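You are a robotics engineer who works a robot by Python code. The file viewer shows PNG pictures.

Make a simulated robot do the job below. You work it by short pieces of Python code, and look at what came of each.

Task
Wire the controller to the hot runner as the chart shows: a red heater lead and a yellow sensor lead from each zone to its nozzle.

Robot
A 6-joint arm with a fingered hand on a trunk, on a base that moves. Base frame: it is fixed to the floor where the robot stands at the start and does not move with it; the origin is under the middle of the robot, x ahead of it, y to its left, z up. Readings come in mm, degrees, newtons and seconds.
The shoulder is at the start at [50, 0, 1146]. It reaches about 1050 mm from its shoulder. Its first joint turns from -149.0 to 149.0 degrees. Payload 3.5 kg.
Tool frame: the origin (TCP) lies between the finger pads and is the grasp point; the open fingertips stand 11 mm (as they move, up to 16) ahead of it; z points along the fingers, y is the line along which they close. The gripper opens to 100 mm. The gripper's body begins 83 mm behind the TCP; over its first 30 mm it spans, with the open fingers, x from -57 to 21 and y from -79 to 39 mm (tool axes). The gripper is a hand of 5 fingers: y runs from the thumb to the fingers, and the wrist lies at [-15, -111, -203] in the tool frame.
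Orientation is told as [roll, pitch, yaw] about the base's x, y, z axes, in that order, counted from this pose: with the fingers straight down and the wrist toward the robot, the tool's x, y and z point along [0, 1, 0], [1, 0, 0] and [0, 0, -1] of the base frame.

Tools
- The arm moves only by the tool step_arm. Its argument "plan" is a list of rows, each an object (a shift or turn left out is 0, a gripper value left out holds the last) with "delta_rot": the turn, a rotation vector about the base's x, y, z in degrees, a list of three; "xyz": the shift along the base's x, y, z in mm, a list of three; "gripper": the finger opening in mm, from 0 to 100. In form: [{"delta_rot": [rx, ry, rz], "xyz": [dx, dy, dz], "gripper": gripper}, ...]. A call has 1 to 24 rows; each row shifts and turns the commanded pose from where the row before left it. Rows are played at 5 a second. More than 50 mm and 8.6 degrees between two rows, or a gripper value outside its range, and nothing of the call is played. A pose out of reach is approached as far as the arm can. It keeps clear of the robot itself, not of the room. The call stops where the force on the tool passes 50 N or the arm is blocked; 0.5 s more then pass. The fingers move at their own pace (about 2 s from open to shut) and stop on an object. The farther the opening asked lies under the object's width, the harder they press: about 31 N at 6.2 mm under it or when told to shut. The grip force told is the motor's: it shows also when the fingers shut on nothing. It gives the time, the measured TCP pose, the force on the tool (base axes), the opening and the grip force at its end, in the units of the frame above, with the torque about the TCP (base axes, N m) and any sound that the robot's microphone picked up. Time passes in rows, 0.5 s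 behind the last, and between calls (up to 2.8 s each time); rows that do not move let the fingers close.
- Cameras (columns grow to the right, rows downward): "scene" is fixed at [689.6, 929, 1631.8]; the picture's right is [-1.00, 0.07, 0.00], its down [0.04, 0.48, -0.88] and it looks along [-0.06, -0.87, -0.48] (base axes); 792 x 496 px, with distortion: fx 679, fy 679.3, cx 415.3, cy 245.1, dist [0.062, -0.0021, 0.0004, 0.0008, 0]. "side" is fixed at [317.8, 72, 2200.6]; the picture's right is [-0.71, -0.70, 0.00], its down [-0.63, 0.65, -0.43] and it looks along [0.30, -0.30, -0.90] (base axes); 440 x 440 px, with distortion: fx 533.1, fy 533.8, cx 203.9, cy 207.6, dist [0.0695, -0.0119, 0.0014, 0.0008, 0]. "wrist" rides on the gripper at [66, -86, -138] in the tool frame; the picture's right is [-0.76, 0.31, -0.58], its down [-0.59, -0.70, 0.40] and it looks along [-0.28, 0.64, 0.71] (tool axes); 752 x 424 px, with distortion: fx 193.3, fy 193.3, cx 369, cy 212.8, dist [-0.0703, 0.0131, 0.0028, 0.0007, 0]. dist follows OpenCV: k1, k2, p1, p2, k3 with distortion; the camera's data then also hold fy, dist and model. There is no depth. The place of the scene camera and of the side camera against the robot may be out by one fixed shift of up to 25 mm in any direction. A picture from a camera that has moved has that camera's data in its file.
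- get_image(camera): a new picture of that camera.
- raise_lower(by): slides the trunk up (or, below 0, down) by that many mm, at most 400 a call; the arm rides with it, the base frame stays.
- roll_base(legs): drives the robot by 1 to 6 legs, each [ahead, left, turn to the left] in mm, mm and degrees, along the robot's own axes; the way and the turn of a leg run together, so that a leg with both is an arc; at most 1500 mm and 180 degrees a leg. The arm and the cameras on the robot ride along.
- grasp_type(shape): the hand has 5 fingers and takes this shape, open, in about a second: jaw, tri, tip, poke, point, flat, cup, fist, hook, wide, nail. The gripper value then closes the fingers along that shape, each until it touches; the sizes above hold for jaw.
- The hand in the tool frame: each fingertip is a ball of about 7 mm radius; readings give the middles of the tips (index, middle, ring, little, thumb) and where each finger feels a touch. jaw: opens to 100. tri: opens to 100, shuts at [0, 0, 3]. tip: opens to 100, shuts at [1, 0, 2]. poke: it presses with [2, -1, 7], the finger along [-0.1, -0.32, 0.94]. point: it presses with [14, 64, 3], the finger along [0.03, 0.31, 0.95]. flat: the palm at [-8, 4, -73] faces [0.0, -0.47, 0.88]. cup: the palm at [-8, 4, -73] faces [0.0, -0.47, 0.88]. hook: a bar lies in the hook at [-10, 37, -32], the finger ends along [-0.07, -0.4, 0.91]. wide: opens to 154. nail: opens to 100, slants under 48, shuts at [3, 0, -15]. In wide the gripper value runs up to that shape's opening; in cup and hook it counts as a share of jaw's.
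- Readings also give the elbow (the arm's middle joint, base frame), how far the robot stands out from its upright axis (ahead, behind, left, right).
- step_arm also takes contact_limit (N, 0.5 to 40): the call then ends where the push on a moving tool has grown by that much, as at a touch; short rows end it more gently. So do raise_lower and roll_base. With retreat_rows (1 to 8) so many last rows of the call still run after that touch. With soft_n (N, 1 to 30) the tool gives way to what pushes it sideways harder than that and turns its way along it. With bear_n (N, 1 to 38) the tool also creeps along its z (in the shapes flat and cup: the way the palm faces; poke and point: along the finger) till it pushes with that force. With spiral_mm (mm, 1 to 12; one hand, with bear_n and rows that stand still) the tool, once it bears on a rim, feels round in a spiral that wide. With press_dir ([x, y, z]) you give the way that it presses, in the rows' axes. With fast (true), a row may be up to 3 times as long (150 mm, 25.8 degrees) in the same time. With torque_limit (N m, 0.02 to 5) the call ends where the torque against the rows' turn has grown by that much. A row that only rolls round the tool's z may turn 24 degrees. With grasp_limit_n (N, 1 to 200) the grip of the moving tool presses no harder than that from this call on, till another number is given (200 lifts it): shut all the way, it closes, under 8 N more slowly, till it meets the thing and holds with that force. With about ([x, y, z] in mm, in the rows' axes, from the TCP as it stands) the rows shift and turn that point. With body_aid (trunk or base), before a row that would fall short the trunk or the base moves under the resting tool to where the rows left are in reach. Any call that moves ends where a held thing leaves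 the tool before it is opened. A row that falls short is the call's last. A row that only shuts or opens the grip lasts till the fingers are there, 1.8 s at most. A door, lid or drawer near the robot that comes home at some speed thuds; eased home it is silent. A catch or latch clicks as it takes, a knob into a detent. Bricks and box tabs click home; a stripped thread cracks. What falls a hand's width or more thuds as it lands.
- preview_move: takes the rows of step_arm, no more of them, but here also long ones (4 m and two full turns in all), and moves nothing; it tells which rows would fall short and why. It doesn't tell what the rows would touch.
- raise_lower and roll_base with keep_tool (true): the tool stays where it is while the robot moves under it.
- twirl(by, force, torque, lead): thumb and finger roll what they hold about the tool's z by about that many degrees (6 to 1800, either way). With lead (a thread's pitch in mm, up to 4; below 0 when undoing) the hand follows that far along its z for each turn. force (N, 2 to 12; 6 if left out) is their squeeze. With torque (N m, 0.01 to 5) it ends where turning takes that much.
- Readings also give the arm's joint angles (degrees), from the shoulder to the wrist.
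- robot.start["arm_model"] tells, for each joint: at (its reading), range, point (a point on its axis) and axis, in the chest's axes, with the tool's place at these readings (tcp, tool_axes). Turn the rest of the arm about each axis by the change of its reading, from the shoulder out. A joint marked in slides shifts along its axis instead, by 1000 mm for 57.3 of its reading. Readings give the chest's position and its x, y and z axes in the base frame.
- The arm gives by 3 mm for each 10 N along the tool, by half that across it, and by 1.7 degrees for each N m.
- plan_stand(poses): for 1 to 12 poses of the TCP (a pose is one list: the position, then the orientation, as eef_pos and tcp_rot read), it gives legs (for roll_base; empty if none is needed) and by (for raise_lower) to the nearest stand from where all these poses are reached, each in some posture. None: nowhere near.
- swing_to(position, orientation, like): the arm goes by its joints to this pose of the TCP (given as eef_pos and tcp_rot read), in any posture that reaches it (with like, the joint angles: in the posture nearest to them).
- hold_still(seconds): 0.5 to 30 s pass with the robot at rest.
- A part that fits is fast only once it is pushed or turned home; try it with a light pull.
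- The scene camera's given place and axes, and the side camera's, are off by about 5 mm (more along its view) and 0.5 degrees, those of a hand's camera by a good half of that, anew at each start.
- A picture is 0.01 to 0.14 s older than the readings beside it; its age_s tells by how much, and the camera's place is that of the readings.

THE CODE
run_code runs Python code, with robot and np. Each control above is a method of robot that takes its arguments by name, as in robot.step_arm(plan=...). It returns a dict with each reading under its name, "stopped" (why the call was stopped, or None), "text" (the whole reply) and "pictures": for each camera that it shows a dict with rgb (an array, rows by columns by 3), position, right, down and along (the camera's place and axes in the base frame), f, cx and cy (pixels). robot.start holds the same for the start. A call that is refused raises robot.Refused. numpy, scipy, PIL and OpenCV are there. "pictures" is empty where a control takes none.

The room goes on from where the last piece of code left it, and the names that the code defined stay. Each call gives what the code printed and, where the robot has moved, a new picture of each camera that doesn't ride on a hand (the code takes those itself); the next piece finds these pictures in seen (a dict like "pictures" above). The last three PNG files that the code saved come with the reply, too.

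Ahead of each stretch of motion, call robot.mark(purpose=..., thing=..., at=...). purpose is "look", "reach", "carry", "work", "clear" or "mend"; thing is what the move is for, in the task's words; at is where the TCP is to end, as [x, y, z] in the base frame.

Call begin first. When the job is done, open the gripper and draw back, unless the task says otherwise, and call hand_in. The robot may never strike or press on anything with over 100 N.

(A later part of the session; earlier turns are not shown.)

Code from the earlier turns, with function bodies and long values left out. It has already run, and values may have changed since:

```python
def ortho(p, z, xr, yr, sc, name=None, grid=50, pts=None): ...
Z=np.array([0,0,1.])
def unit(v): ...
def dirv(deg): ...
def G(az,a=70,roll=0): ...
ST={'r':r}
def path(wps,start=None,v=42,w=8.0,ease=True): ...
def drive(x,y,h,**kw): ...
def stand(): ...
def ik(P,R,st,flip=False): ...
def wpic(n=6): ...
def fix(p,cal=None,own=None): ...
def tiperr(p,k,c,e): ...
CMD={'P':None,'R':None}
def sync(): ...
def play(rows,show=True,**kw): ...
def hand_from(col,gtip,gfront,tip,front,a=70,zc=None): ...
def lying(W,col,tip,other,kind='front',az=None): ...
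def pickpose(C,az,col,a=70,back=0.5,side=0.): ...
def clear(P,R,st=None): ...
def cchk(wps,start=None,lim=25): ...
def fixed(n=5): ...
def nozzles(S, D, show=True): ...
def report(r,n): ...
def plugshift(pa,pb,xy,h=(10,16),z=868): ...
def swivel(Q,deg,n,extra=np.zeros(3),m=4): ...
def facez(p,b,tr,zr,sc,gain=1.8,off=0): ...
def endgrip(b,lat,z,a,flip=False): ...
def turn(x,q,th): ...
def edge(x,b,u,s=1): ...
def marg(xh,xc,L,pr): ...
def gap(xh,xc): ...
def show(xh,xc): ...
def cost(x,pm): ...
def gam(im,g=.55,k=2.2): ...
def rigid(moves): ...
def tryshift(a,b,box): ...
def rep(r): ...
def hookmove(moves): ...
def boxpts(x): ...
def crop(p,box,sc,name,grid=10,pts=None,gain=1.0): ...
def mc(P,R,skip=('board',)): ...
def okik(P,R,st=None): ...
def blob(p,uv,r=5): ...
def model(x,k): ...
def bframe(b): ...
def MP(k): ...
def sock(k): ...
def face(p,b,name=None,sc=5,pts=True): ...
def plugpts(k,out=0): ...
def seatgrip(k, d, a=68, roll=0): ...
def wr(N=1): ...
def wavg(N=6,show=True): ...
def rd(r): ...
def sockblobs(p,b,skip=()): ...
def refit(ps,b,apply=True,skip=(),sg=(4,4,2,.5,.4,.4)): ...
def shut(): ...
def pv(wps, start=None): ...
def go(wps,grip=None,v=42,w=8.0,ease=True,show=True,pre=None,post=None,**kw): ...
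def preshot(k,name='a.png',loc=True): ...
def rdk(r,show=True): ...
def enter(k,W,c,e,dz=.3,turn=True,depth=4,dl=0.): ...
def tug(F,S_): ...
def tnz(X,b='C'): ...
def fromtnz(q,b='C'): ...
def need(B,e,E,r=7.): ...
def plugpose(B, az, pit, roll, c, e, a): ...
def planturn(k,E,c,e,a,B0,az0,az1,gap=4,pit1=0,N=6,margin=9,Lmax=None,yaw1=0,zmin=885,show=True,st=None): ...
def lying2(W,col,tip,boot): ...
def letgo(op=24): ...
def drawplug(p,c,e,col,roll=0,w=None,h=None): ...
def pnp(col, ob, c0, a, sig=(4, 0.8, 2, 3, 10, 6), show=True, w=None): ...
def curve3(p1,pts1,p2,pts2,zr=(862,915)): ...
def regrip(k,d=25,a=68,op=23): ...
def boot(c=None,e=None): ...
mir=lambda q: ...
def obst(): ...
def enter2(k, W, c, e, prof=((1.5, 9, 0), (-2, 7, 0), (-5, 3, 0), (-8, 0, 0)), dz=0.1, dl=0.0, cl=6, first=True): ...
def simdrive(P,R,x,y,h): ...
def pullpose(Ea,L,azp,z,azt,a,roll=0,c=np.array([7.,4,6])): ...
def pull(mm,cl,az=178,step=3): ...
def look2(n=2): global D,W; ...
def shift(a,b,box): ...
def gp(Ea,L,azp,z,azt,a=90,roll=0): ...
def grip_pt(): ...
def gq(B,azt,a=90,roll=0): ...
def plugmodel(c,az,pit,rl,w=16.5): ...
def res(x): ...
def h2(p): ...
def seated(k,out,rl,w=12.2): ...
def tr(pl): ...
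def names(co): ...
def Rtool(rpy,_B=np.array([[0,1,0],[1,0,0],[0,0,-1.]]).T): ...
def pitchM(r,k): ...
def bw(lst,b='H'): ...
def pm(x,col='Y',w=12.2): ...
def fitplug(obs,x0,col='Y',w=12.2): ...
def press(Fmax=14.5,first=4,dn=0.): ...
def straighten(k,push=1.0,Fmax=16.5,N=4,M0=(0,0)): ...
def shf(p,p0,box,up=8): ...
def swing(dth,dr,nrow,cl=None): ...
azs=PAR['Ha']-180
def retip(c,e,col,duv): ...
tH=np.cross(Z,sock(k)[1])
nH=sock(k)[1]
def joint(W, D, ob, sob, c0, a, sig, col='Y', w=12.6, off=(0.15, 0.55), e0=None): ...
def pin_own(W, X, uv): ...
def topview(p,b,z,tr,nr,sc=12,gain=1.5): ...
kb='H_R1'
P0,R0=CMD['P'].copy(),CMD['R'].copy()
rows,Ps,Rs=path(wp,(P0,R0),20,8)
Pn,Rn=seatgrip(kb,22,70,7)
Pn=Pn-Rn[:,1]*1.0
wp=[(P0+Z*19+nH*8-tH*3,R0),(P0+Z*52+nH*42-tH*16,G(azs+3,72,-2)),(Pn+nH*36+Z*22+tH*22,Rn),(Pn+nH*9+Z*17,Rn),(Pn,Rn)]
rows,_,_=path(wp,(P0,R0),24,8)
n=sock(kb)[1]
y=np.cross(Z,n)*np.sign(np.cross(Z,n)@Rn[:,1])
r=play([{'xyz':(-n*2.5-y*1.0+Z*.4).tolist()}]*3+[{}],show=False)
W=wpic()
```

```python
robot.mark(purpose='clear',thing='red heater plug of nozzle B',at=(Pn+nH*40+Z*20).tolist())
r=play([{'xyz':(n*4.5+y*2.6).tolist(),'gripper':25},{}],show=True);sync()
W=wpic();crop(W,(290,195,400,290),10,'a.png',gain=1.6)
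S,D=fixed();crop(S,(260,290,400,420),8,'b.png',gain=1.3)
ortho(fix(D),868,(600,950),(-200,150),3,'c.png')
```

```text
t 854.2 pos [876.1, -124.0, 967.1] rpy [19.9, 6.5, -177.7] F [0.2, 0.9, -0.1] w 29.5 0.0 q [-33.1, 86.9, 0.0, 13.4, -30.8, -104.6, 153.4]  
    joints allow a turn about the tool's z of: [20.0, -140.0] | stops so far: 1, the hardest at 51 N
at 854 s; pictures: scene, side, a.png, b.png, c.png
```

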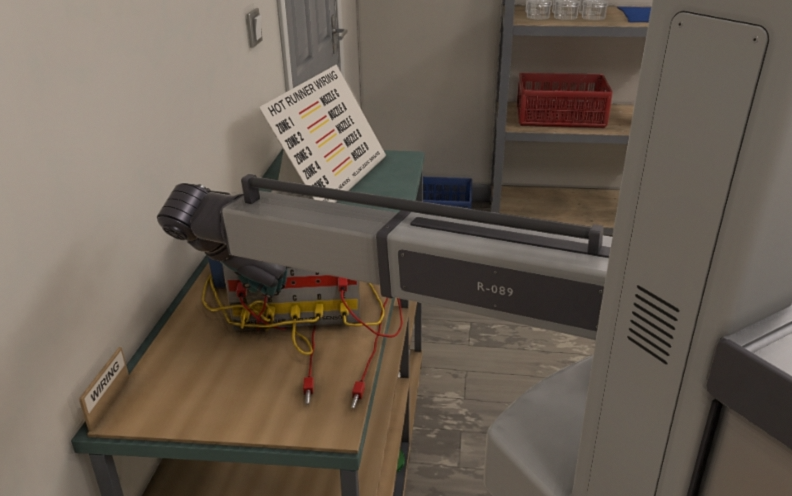

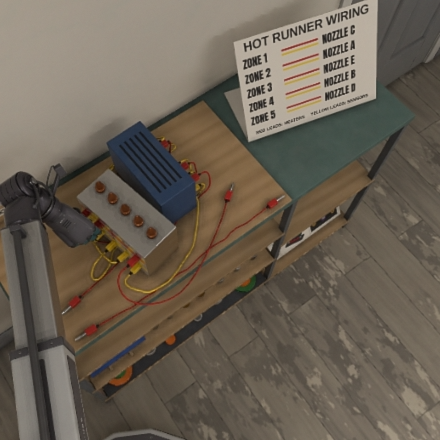

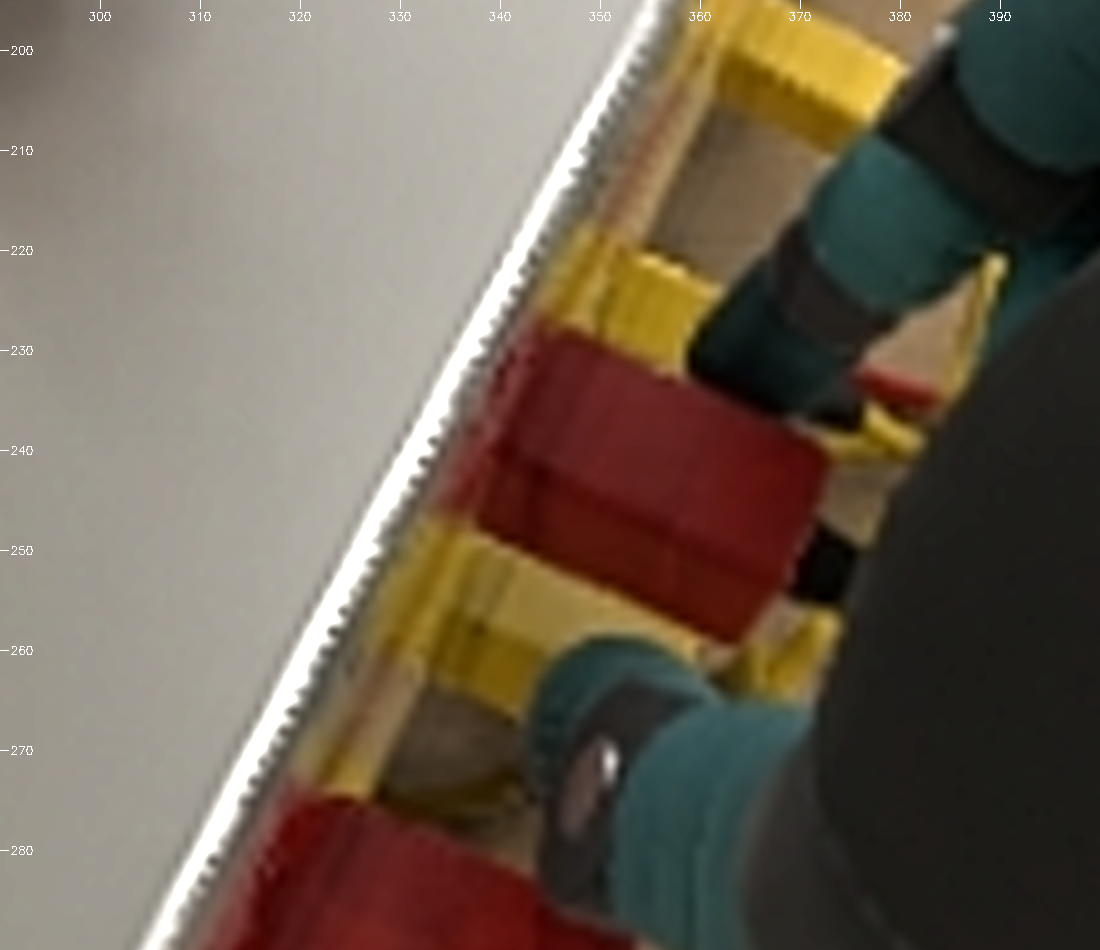

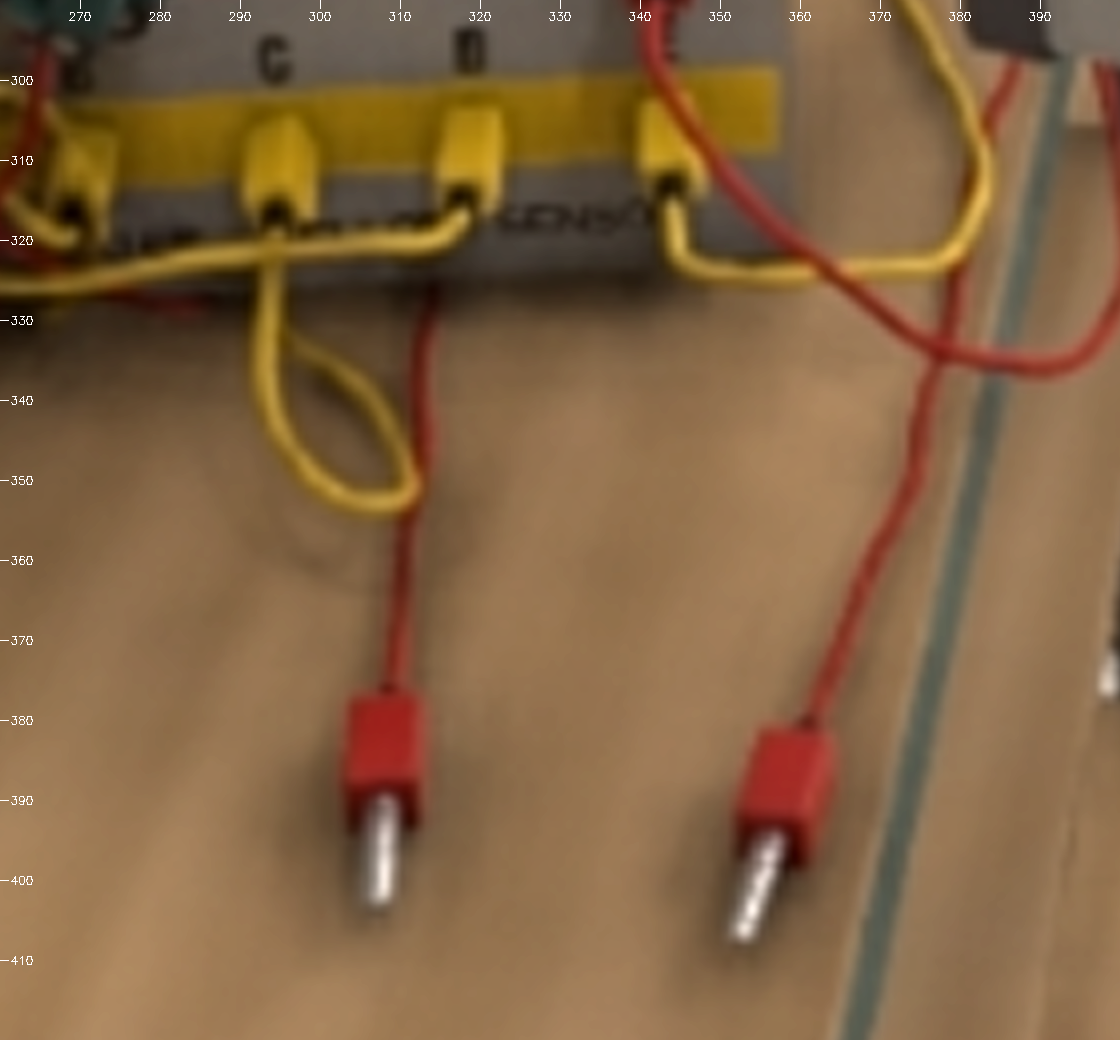

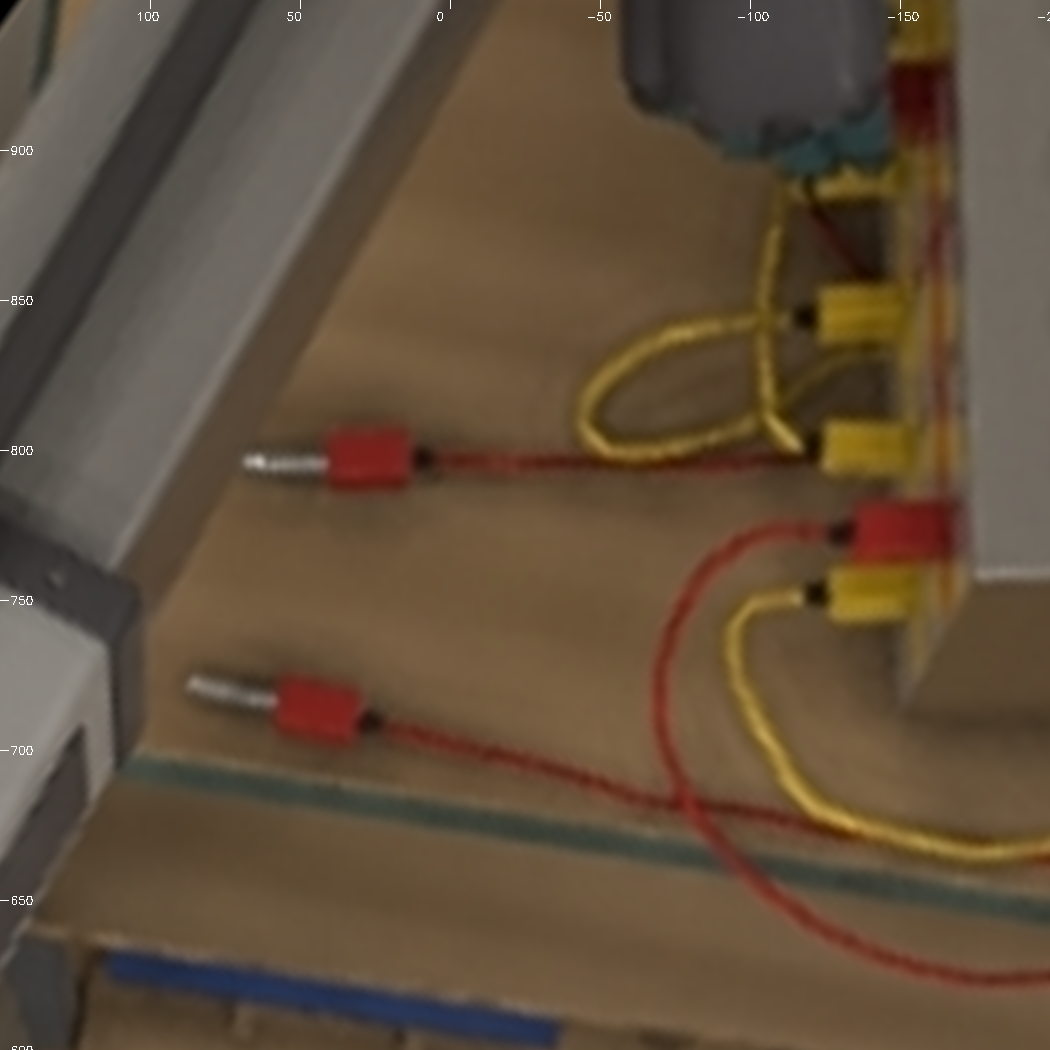

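```python
C,az=lying2(S,'R',(307.3,403.6),(308.6,374.5));C5,az5=lying2(S,'R',(352.6,408),(361.3,379))
stF=(190,355,-30,stand()[3]);A=72
for nm,(c_,a_) in {'R3':(C,az),'R5':(C5,az5)}.items():
    Pk,Rk=pickpose(c_,a_,'R',A,back=4);Pk[2]=871.5;print(nm,ik(Pk,Rk,stF).round(),ik(Pk,Rk,stand()).round(),{j:(round(v[0]),v[1]) for j,v in clear(Pk,Rk,stF).items() if v[0]<30})
hc=Rk.T@(C5-Pk);he=Rk.T@dirv(az5)
for kk in ('H_R2','H_R3'):
  for rl in (0,4):
    X,n=sock(kk)
    for g in (5,-36):
        P,R,_=plugpose(X+n*(g+66.5),azs,0,rl,hc,he,A);print(kk,rl,g,ik(P,R,stF).round(),{j:(round(v[0]),v[1]) for j,v in clear(P,R,stF).items() if v[0]<14})
P0,R0=CMD['P'].copy(),CMD['R'].copy()
wp=[(P0+nH*30+Z*22,R0),((858,-45,990),G(-55,A)),((838,-5,975),G(-10,A))]
cchk(wp);print(ik(wp[-1][0],wp[-1][1],stF))
```

```text
plug [797.   25.5 868.5] az 92.4 len 71.7 boot [ 28. 148. 868.]
plug [713.   42.6 868.5] az 78.7 len 70.3 boot [117. 170. 868.]
R3 [ 10.  77. 616.  41. -64. -52.] [-16.  74. 527.  42. -65. -58.] {'board': (16, 'thumb')}
R5 [ 14.  74. 514.  41. -55. -45.] [-10.  71. 431.  43. -58. -54.] {'board': (16, 'thumb')}
H_R2 0 5 [  -4.   86.  783.  -33. -112.  153.] {'H_R1': (12, 'thumb')}
H_R2 0 -36 [  -2.   87.  803.  -34. -110.  150.] {'H': (6, 'thumb'), 'H_R1': (3, 'thumb')}
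H_R2 4 5 [  -4.   87.  770.  -30. -109.  154.] {'H_R1': (13, 'thumb')}
H_R2 4 -36 [  -1.   87.  791.  -31. -108.  151.] {'H': (6, 'thumb'), 'H_R1': (5, 'thumb')}
H_R3 0 5 [  -3.   86.  743.  -33. -111.  151.] {}
H_R3 0 -36 [   0.   86.  764.  -34. -109.  149.] {'H': (6, 'thumb'), 'H_R4': (10, 'pip')}
H_R3 4 5 [  -2.   87.  731.  -31. -108.  152.] {}
H_R3 4 -36 [   1.   87.  752.  -32. -106.  150.] {'H': (6, 'thumb'), 'H_R4': (8, 'pip')}
rows 12 BAD min [ -41.4   85.3  483.5  -40.6 -106.8   93.4] max [-33.3  88.5 713.1 -30.7 -64.3 154.1]
clearance {'H': (15, 'thumb', 0), 'H_R1': (9, 'thumb', 0), 'H_R0': (6, 'thumb', 0)}
[ -9.1  86.1 588.3 -36.6 -66.   94.3]
at 854 s; pictures: none, as the robot has not moved
```

```python
wp=[(P0+nH*28+Z*22,R0),((858,-50,990),G(-55,A))]
assert cchk(wp);print(ik(np.array(wp[-1][0],float),wp[-1][1],stF))
r=go(wp,grip=27)
robot.mark(purpose='reach',thing='red heater plug of zone 1',at=[797,20,872])
r=drive(190,355,-30,keep_tool=True);sync()
```

```text
rows 7 ok min [ -40.2   86.9  612.1  -39.9 -106.6  128.2] max [-33.3  88.5 713.1 -30.7 -95.4 153.9]
clearance {'H': (15, 'thumb', 0), 'H_R1': (9, 'thumb', 0), 'H_R0': (6, 'thumb', 0)}
[ -9.5  88.  717.3 -39.8 -96.4 128.9]
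t 856.1 pos [858.9, -50.6, 988.7] rpy [18.0, 0.4, -145.0] F [1.7, 0.0, 0.1] w 31.0 0.1 q [-39.8, 87.7, 0.0, 7.5, -39.5, -95.0, 128.1]  
    joints allow a turn about the tool's z of: [50.0, -70.0] | stops so far: 1, the hardest at 51 N
t 861.1 pos [855.7, -52.2, 991.0] rpy [18.0, 0.3, -145.0] F [0.3, 0.5, 0.7] w 31.0 0.0 q [-9.2, 88.0, 0.0, 13.6, -39.6, -96.1, 128.8]  
    stops so far: 1, the hardest at 51 N
base (190.4, 354.7, -30.180547119364352, 1203.7)
at 861 s; pictures: scene, side
```

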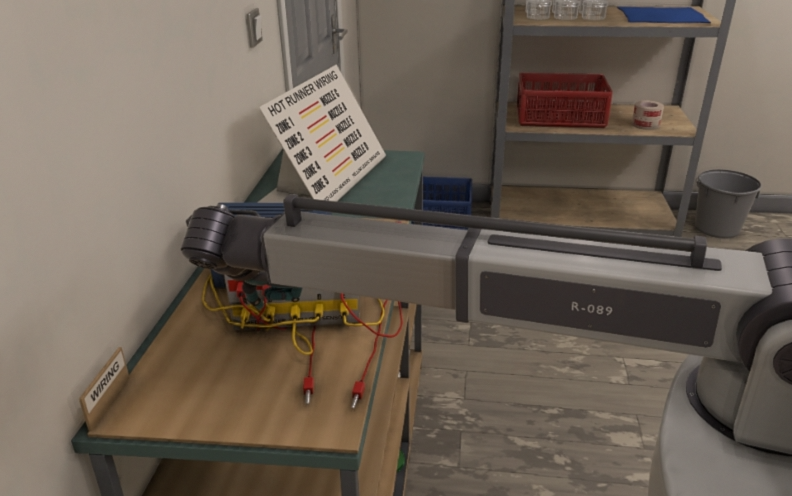

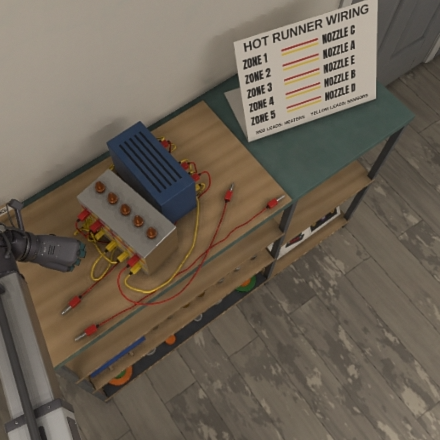

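```python
A=72;Ph,Rh=pickpose(C,az,'R',A,back=4);Ph[2]=895
wp=[((835,-5,975),G(-5,A)),((808,18,935),G(55,A)),(Ph,Rh)]
assert cchk(wp,lim=35)
r=go(wp)
W=wpic();crop(W,(280,195,390,280),11,'a.png',gain=1.4)
```

```text
rows 20 ok min [-10.3  78.6 531.9 -40.4 -96.2 -50. ] max [ 10.2  88.1 714.9  40.6 -42.2 128.7]
clearance {}
t 865.4 pos [797.0, 18.9, 894.2] rpy [18.1, -0.3, 2.5] F [0.9, 0.7, -0.4] w 31.0 0.1 q [10.5, 78.5, 0.0, 7.7, 40.9, -65.4, -50.4]  
    joints allow a turn about the tool's z of: [160.0, -90.0] | stops so far: 1, the hardest at 51 N
at 865 s; pictures: scene, side, a.png
```

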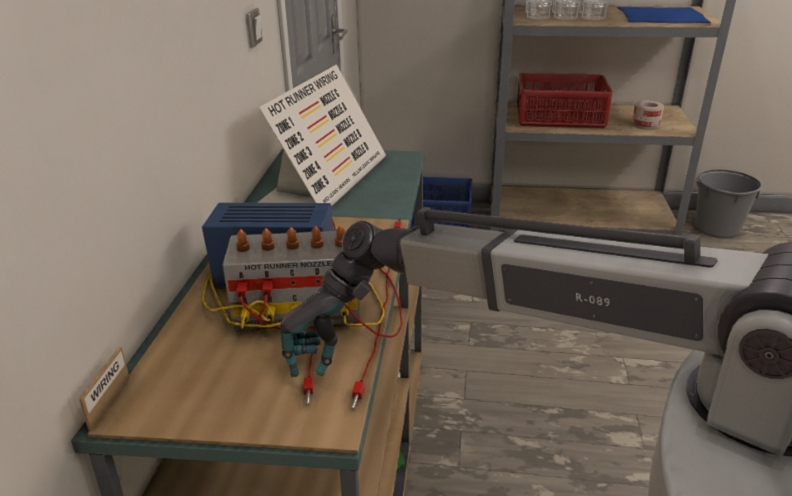

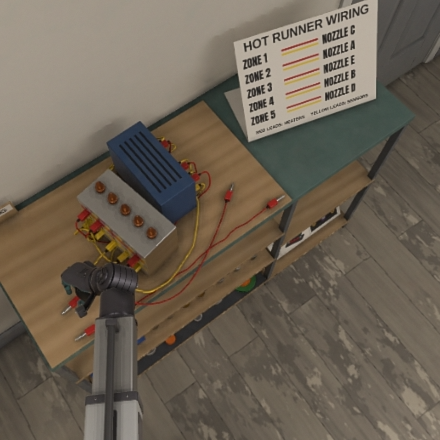

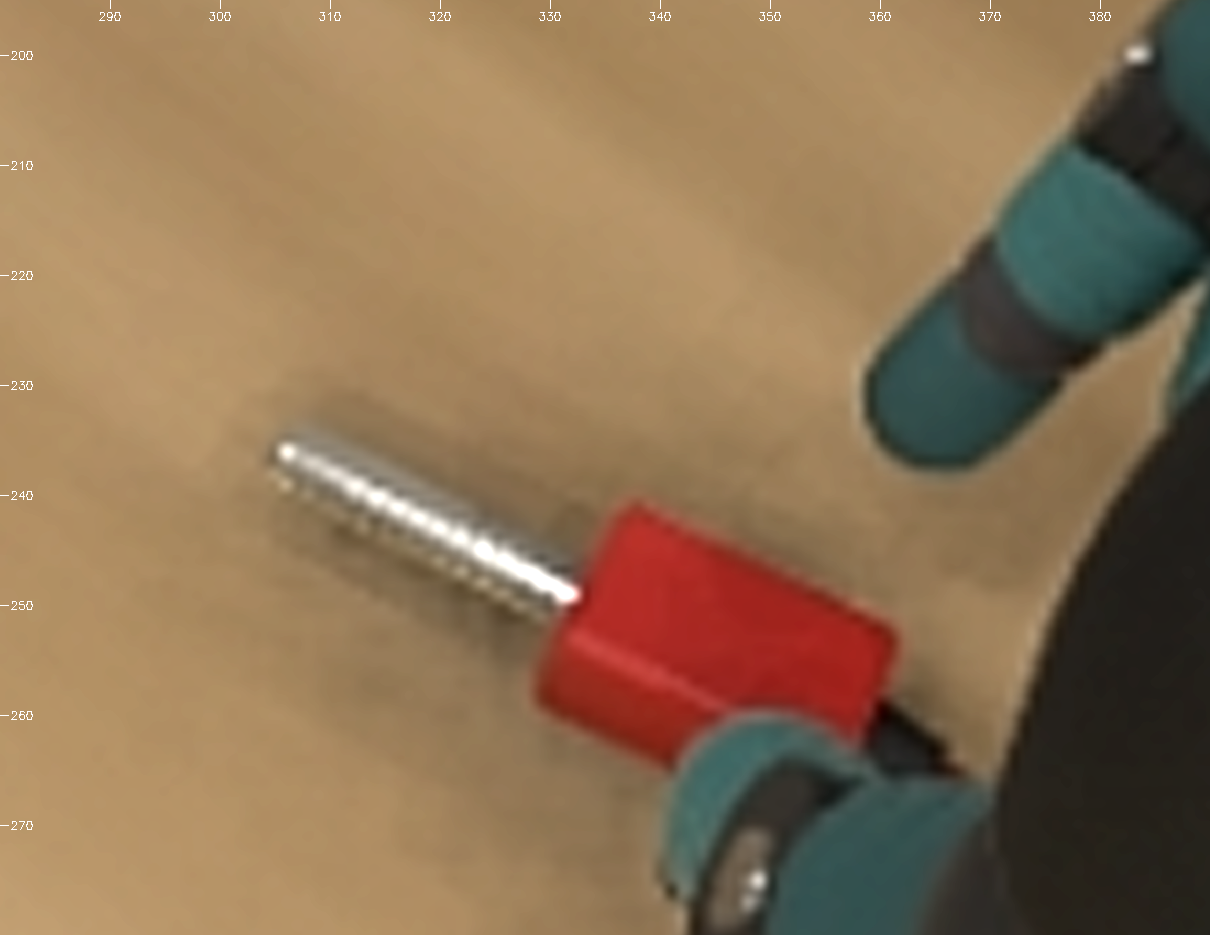

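```python
C1,az1=lying(W,'R',(304.3,235.6),(332.8,249.3));C2,az2=lying2(W,'R',(304.3,235.6),(365.3,265.3))
C=(C1+C2)/2;az=(az1+az2)/2
Pk,Rk=pickpose(C,az,'R',A,back=3.5,side=1.5);Pk[2]=871.3
go([(Pk+Z*9,Rk),(Pk,Rk)],v=9,ease=False)
W=shut();crop(W,(298,205,378,260),14,'a.png',gain=1.4)
```

```text
plug [797.1  26.1 868.5] az 92.4 len 30.8
plug [796.7  26.6 868.5] az 91.9 len 66.3 boot [ 28. 152. 868.]
t 866.4 pos [795.8, 20.9, 871.0] rpy [18.2, 0.3, 1.9] F [0.3, 0.3, 0.9] w 31.1 0.0 q [10.4, 76.5, 0.0, 7.8, 41.0, -63.7, -50.9]  
    touch: [-, -, -, -, [-4.4, -22.6, 10.4]] | joints allow a turn about the tool's z of: [160.0, -90.0] | stops so far: 1, the hardest at 51 N
t 868.4 pos [795.8, 20.7, 870.9] rpy [18.1, 0.3, 1.9] F [-0.1, 0.0, -0.4] w 16.4 14.4 q [10.4, 76.5, 0.0, 7.8, 41.0, -63.7, -50.9]  
    mean force: [-0.18, -0.1, 0.82] | touch: [[0.8, 11.4, 2.9], -, -, -, [0.4, -5.2, 2.3]] | joints allow a turn about the tool's z of: [160.0, -90.0] | stops so far: 1, the hardest at 51 N
t 869.1 pos [795.8, 20.7, 870.9] rpy [18.1, 0.2, 1.9] F [0.2, 1.4, 0.1] w 13.8 13.7 q [10.4, 76.5, 0.0, 7.8, 41.0, -63.7, -50.9]  
    mean force: [-0.11, -0.07, 0.09] | touch: [[0.6, 10.4, 2.9], -, -, -, [1.1, -4.6, 1.9]] | joints allow a turn about the tool's z of: [160.0, -90.0] | stops so far: 1, the hardest at 51 N
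[[0.7, 14.6, 3.2], [-7.4, -15.2, -46.1], [-22.0, -20.8, -53.7], [-31.6, -16.6, -61.9], [0.2, -9.2, 2.0]]
at 869 s; pictures: scene, side, a.png
```

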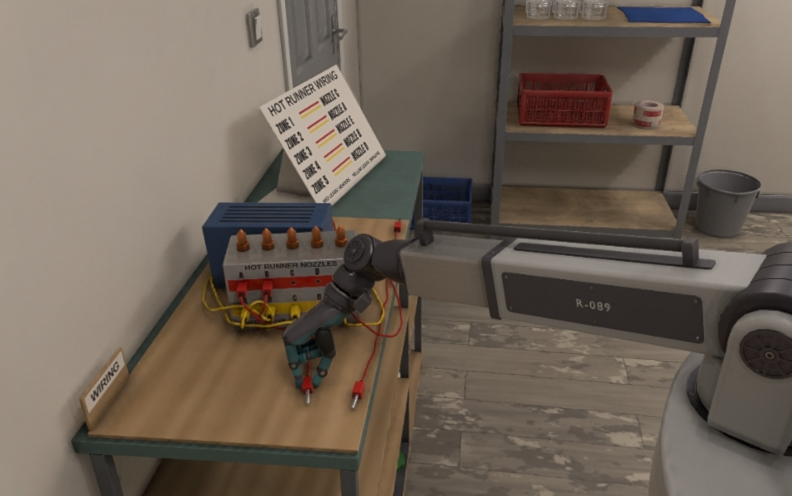

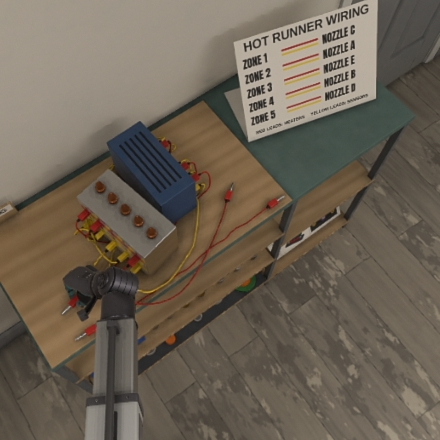

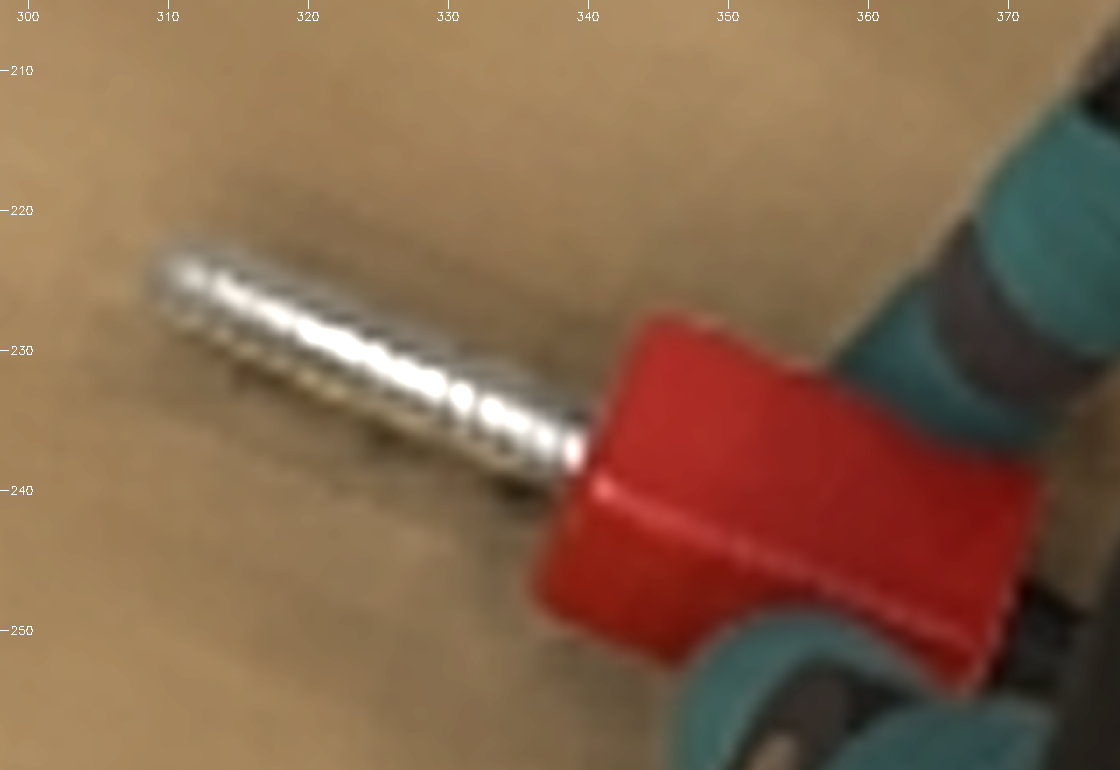

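```python
r=play([{'gripper':0}]);print(r['fingertips'])
W=wpic(4);ST['gp']=W;crop(W,(298,205,378,260),14,'a.png',gain=1.4)
```

```text
t 869.4 pos [795.8, 20.7, 870.9] rpy [18.1, 0.2, 1.9] F [0.1, 0.5, 0.5] w 13.8 14.4 q [10.4, 76.5, 0.0, 7.8, 41.0, -63.7, -50.9]  
    mean force: [0.26, -0.66, 0.07] | touch: [[1.0, 11.6, 3.1], -, -, -, [1.2, -5.3, 2.0]] | joints allow a turn about the tool's z of: [160.0, -90.0] | stops so far: 1, the hardest at 51 N
[[0.7, 14.6, 3.2], [-8.0, -16.8, -47.7], [-22.0, -20.8, -53.7], [-31.6, -16.6, -61.9], [0.2, -9.2, 2.0]]
at 869 s; pictures: scene, side, a.png
```

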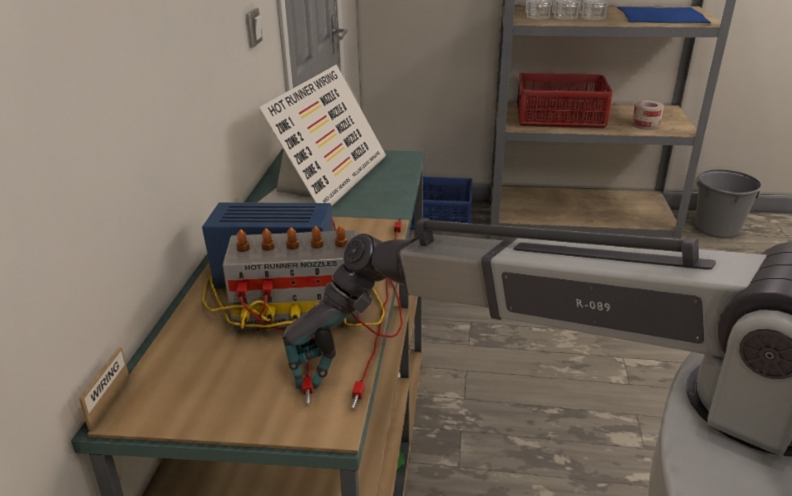

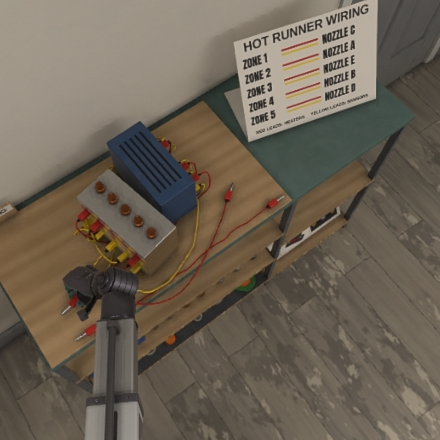

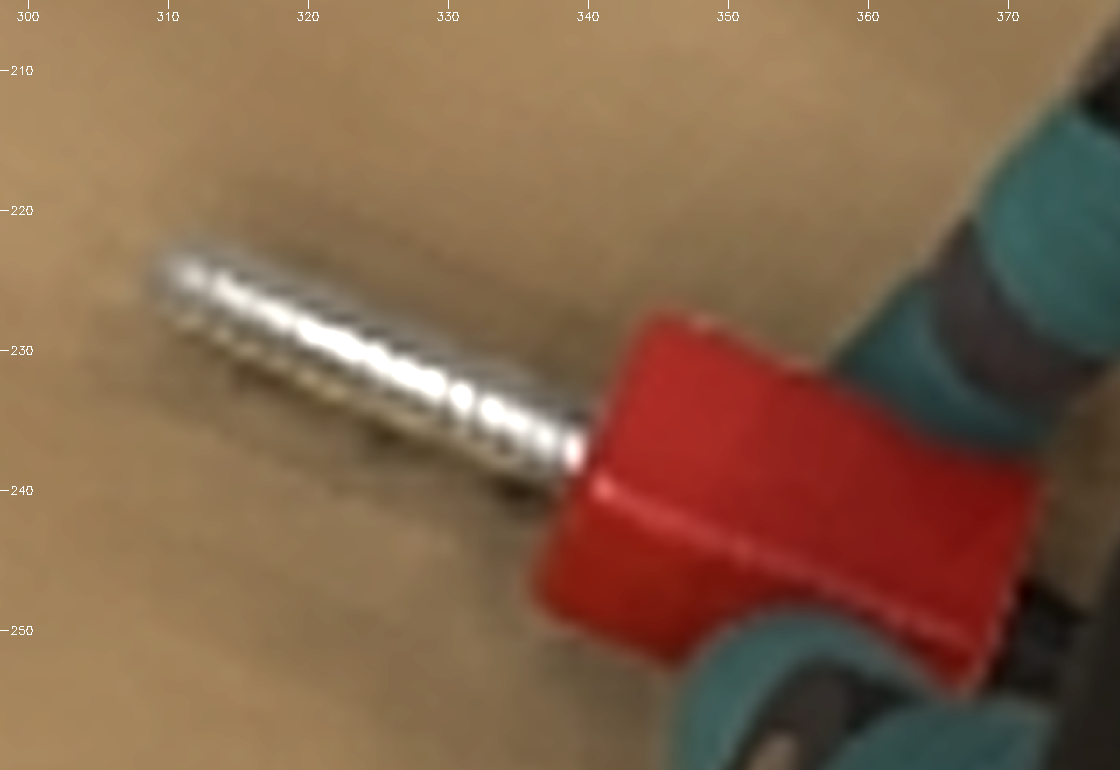

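```python
r=play([{'gripper':8}]);print(r['fingertips'])
W=wpic(4);ST['gp']=W;crop(W,(298,205,378,260),14,'a.png',gain=1.4)
```

```text
t 869.8 pos [795.8, 20.7, 870.9] rpy [18.1, 0.2, 1.9] F [-0.2, -0.1, -0.6] w 13.8 13.3 q [10.4, 76.5, 0.0, 7.8, 41.0, -63.7, -50.9]  
    mean force: [-0.32, -0.28, 0.36] | touch: [[1.5, 10.7, 3.3], -, -, -, [1.1, -4.6, 1.7]] | joints allow a turn about the tool's z of: [160.0, -90.0] | stops so far: 1, the hardest at 51 N
[[0.7, 14.6, 3.2], [-7.9, -15.7, -49.0], [-22.3, -18.8, -54.6], [-31.6, -16.6, -61.9], [0.2, -9.2, 2.0]]
at 870 s; pictures: scene, side, a.png
```

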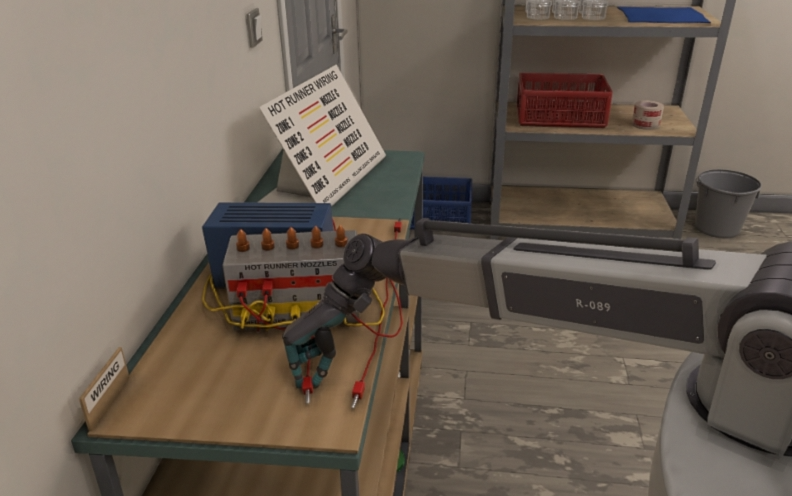

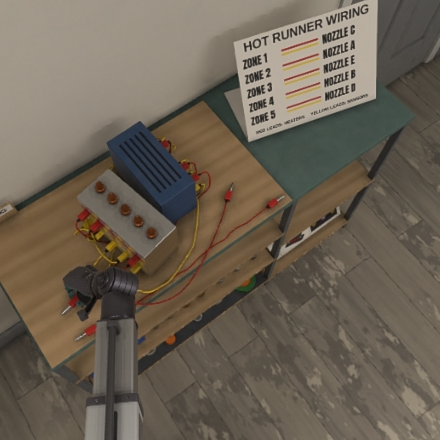

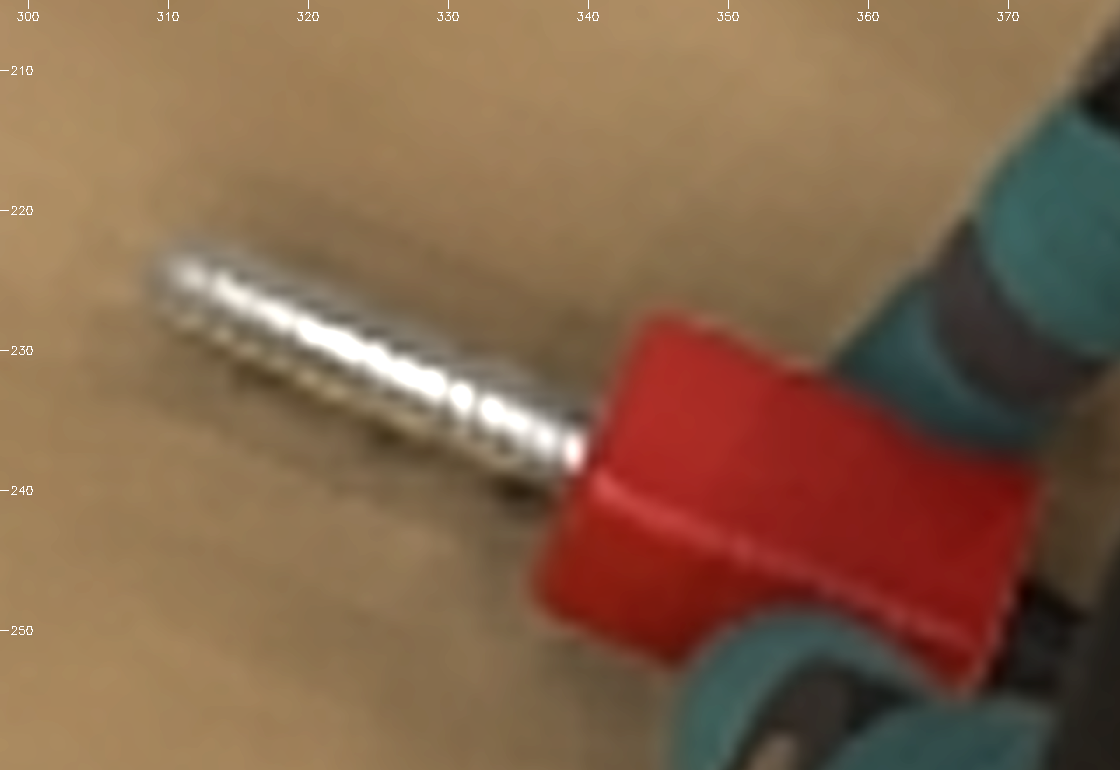

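```python
GT=(308.6,224.0);GF=(340.3,237.5);ST['gcmd']=CMD['P'].copy()
HC,HE=hand_from('R',GT,GF,GT,GF,A)
c2,e2,rl2=pnp('R',{0:(345,226.6),2:(340,239.7),3:(335.5,248),4:(373,239),6:(367.8,253),8:GT},HC,A)
HC=.65*HC+.35*c2;HE=unit(.65*HE+.35*e2);print(HC,HE,tnz(boot(),'H'))
k='H_R2';E=fromtnz((31,0,862),'H')
lst=[((41,139,881),82,0,0),((52,122,905),45,0,0),((56,108,927),5,0,0),((45,100,942),-30,0,1),((25,90,954),-60,0,2),((7,79,961),-80,0,4),((0,72.5,963.3),azs,0,4)]
wp=bw(lst)
for (q_,az_,pit,rl_),(P,R) in zip(lst,wp):
    B=fromtnz(q_,'H');d=R@HE;cl=clear(P,R)
    print(q_,az_,'need %.0f'%need(B,d,E),'tip',tnz(B+d*66.5,'H').round(),{j:(round(v[0]),v[1]) for j,v in cl.items() if v[0]<25},ik(P,R,stand()).round())
cchk(wp)
```

```text
c0 [4.7 2.8 4.2] len 30.6 finger mid y 2.7
fwd,lat,up,yaw,pitch [ 0.  -0.2  0.1 -3.   0.2] res [ 0.5  0.1 -0.8 -0.2] c [4.8 2.6 4. ] tip [46.7  0.3 17.5]
fwd,lat,up,yaw,pitch,roll [ 0.1  0.4 -1.2 -2.8  1.   3.7] sd [0.2 0.6 1.  1.  1.7 2.5] res [-0.  -0.7 -1.8  0.5 -1.2  1.2  0.3 -0.5  1.6  0.3  0.7 -0.4] c [4.6 2.9 5.2] tip [46.6  0.8 18. ]
[4.7 2.7 4.4] [ 1.  -0.1  0.3] [ 25.3 151.9 867.9]
(41, 139, 881) 82 need 141 tip [ 29. 204. 881.] {} [ 11.  77. 581.  38. -56. -40.]
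(52, 122, 905) 45 need 132 tip [  3. 167. 905.] {} [  6.  78. 532.  10. -39.  12.]
(56, 108, 927) 5 need 134 tip [-10. 111. 927.] {} [ -2.  81. 545. -31. -51.  79.]
(45, 100, 942) -30 need 137 tip [-11.  65. 942.] {} [ -6.  84. 617. -40. -77. 112.]
(25, 90, 954) -60 need 139 tip [ -6.  31. 954.] {} [ -6.  86. 701. -37. -97. 134.]
(7, 79, 961) -80 need 139 tip [ -2.  13. 961.] {'H_R1': (22, 'thumb')} [  -5.   87.  756.  -31. -107.  150.]
(0, 72.5, 963.3) -87.8478650069033 need 138 tip [ -0.   6. 963.] {'H_R1': (12, 'thumb')} [  -4.   87.  778.  -29. -110.  156.]
rows 24 ok min [  -6.6   76.4  527.4  -39.6 -110.5  -51.1] max [ 10.9  87.  778.4  41.1 -38.5 156.2]
clearance {'board': (15, 'thumb', 0), 'H_R1': (12, 'thumb', 24)}
at 870 s; pictures: none, as the robot has not moved
```

```python
robot.mark(purpose='carry',thing='red heater plug of zone 1 to nozzle C',at=wp[-1][0].tolist())
r=go(wp,grip=0,v=36,w=7.5)
W=preshot(k);tiperr(W,k,HC,HE);print(tnz(boot(),'H'))
S,D=fixed();crop(S,(220,270,370,380),8,'b.png',gain=1.4)
```

```text
t 873.6 pos [788.9, -36.9, 929.6] rpy [17.4, -0.4, -89.8] F [-0.4, -0.9, -0.5] w 17.7 14.3 q [-2.3, 81.1, 0.0, 4.0, -32.1, -52.6, 81.0]  
    touch: [[1.2, 10.5, 3.6], -, -, -, [1.2, -6.2, 2.9]] | joints allow a turn about the tool's z of: [120.0, -40.0] | stops so far: 1, the hardest at 51 N
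t 876.7 pos [831.9, -92.0, 964.2] rpy [17.4, 3.8, 179.2] F [0.5, 0.1, 0.1] w 17.9 14.0 q [-3.8, 86.9, 0.0, 17.3, -28.8, -110.4, 156.2]  
    touch: [[0.6, 10.3, 2.6], -, -, -, [2.6, -5.7, 1.8]] | joints allow a turn about the tool's z of: [10.0, -320.0] | stops so far: 1, the hardest at 51 N
own [0.96, 0.17, 1.04, 0.25, 0.01, 0.16] corr 0.75
[[1.0, 13.3, 2.3], [-7.8, -16.5, -48.9], [-23.2, -20.5, -55.8], [-31.7, -18.6, -63.2], [1.2, -10.6, 2.8]]
H_R2 tip: right -2.26 up -0.46 gap 5.09 | axis right -0.2 up -0.2 deg
[  0.   71.3 961.2]
at 877 s; pictures: scene, side, a.png, b.png
```

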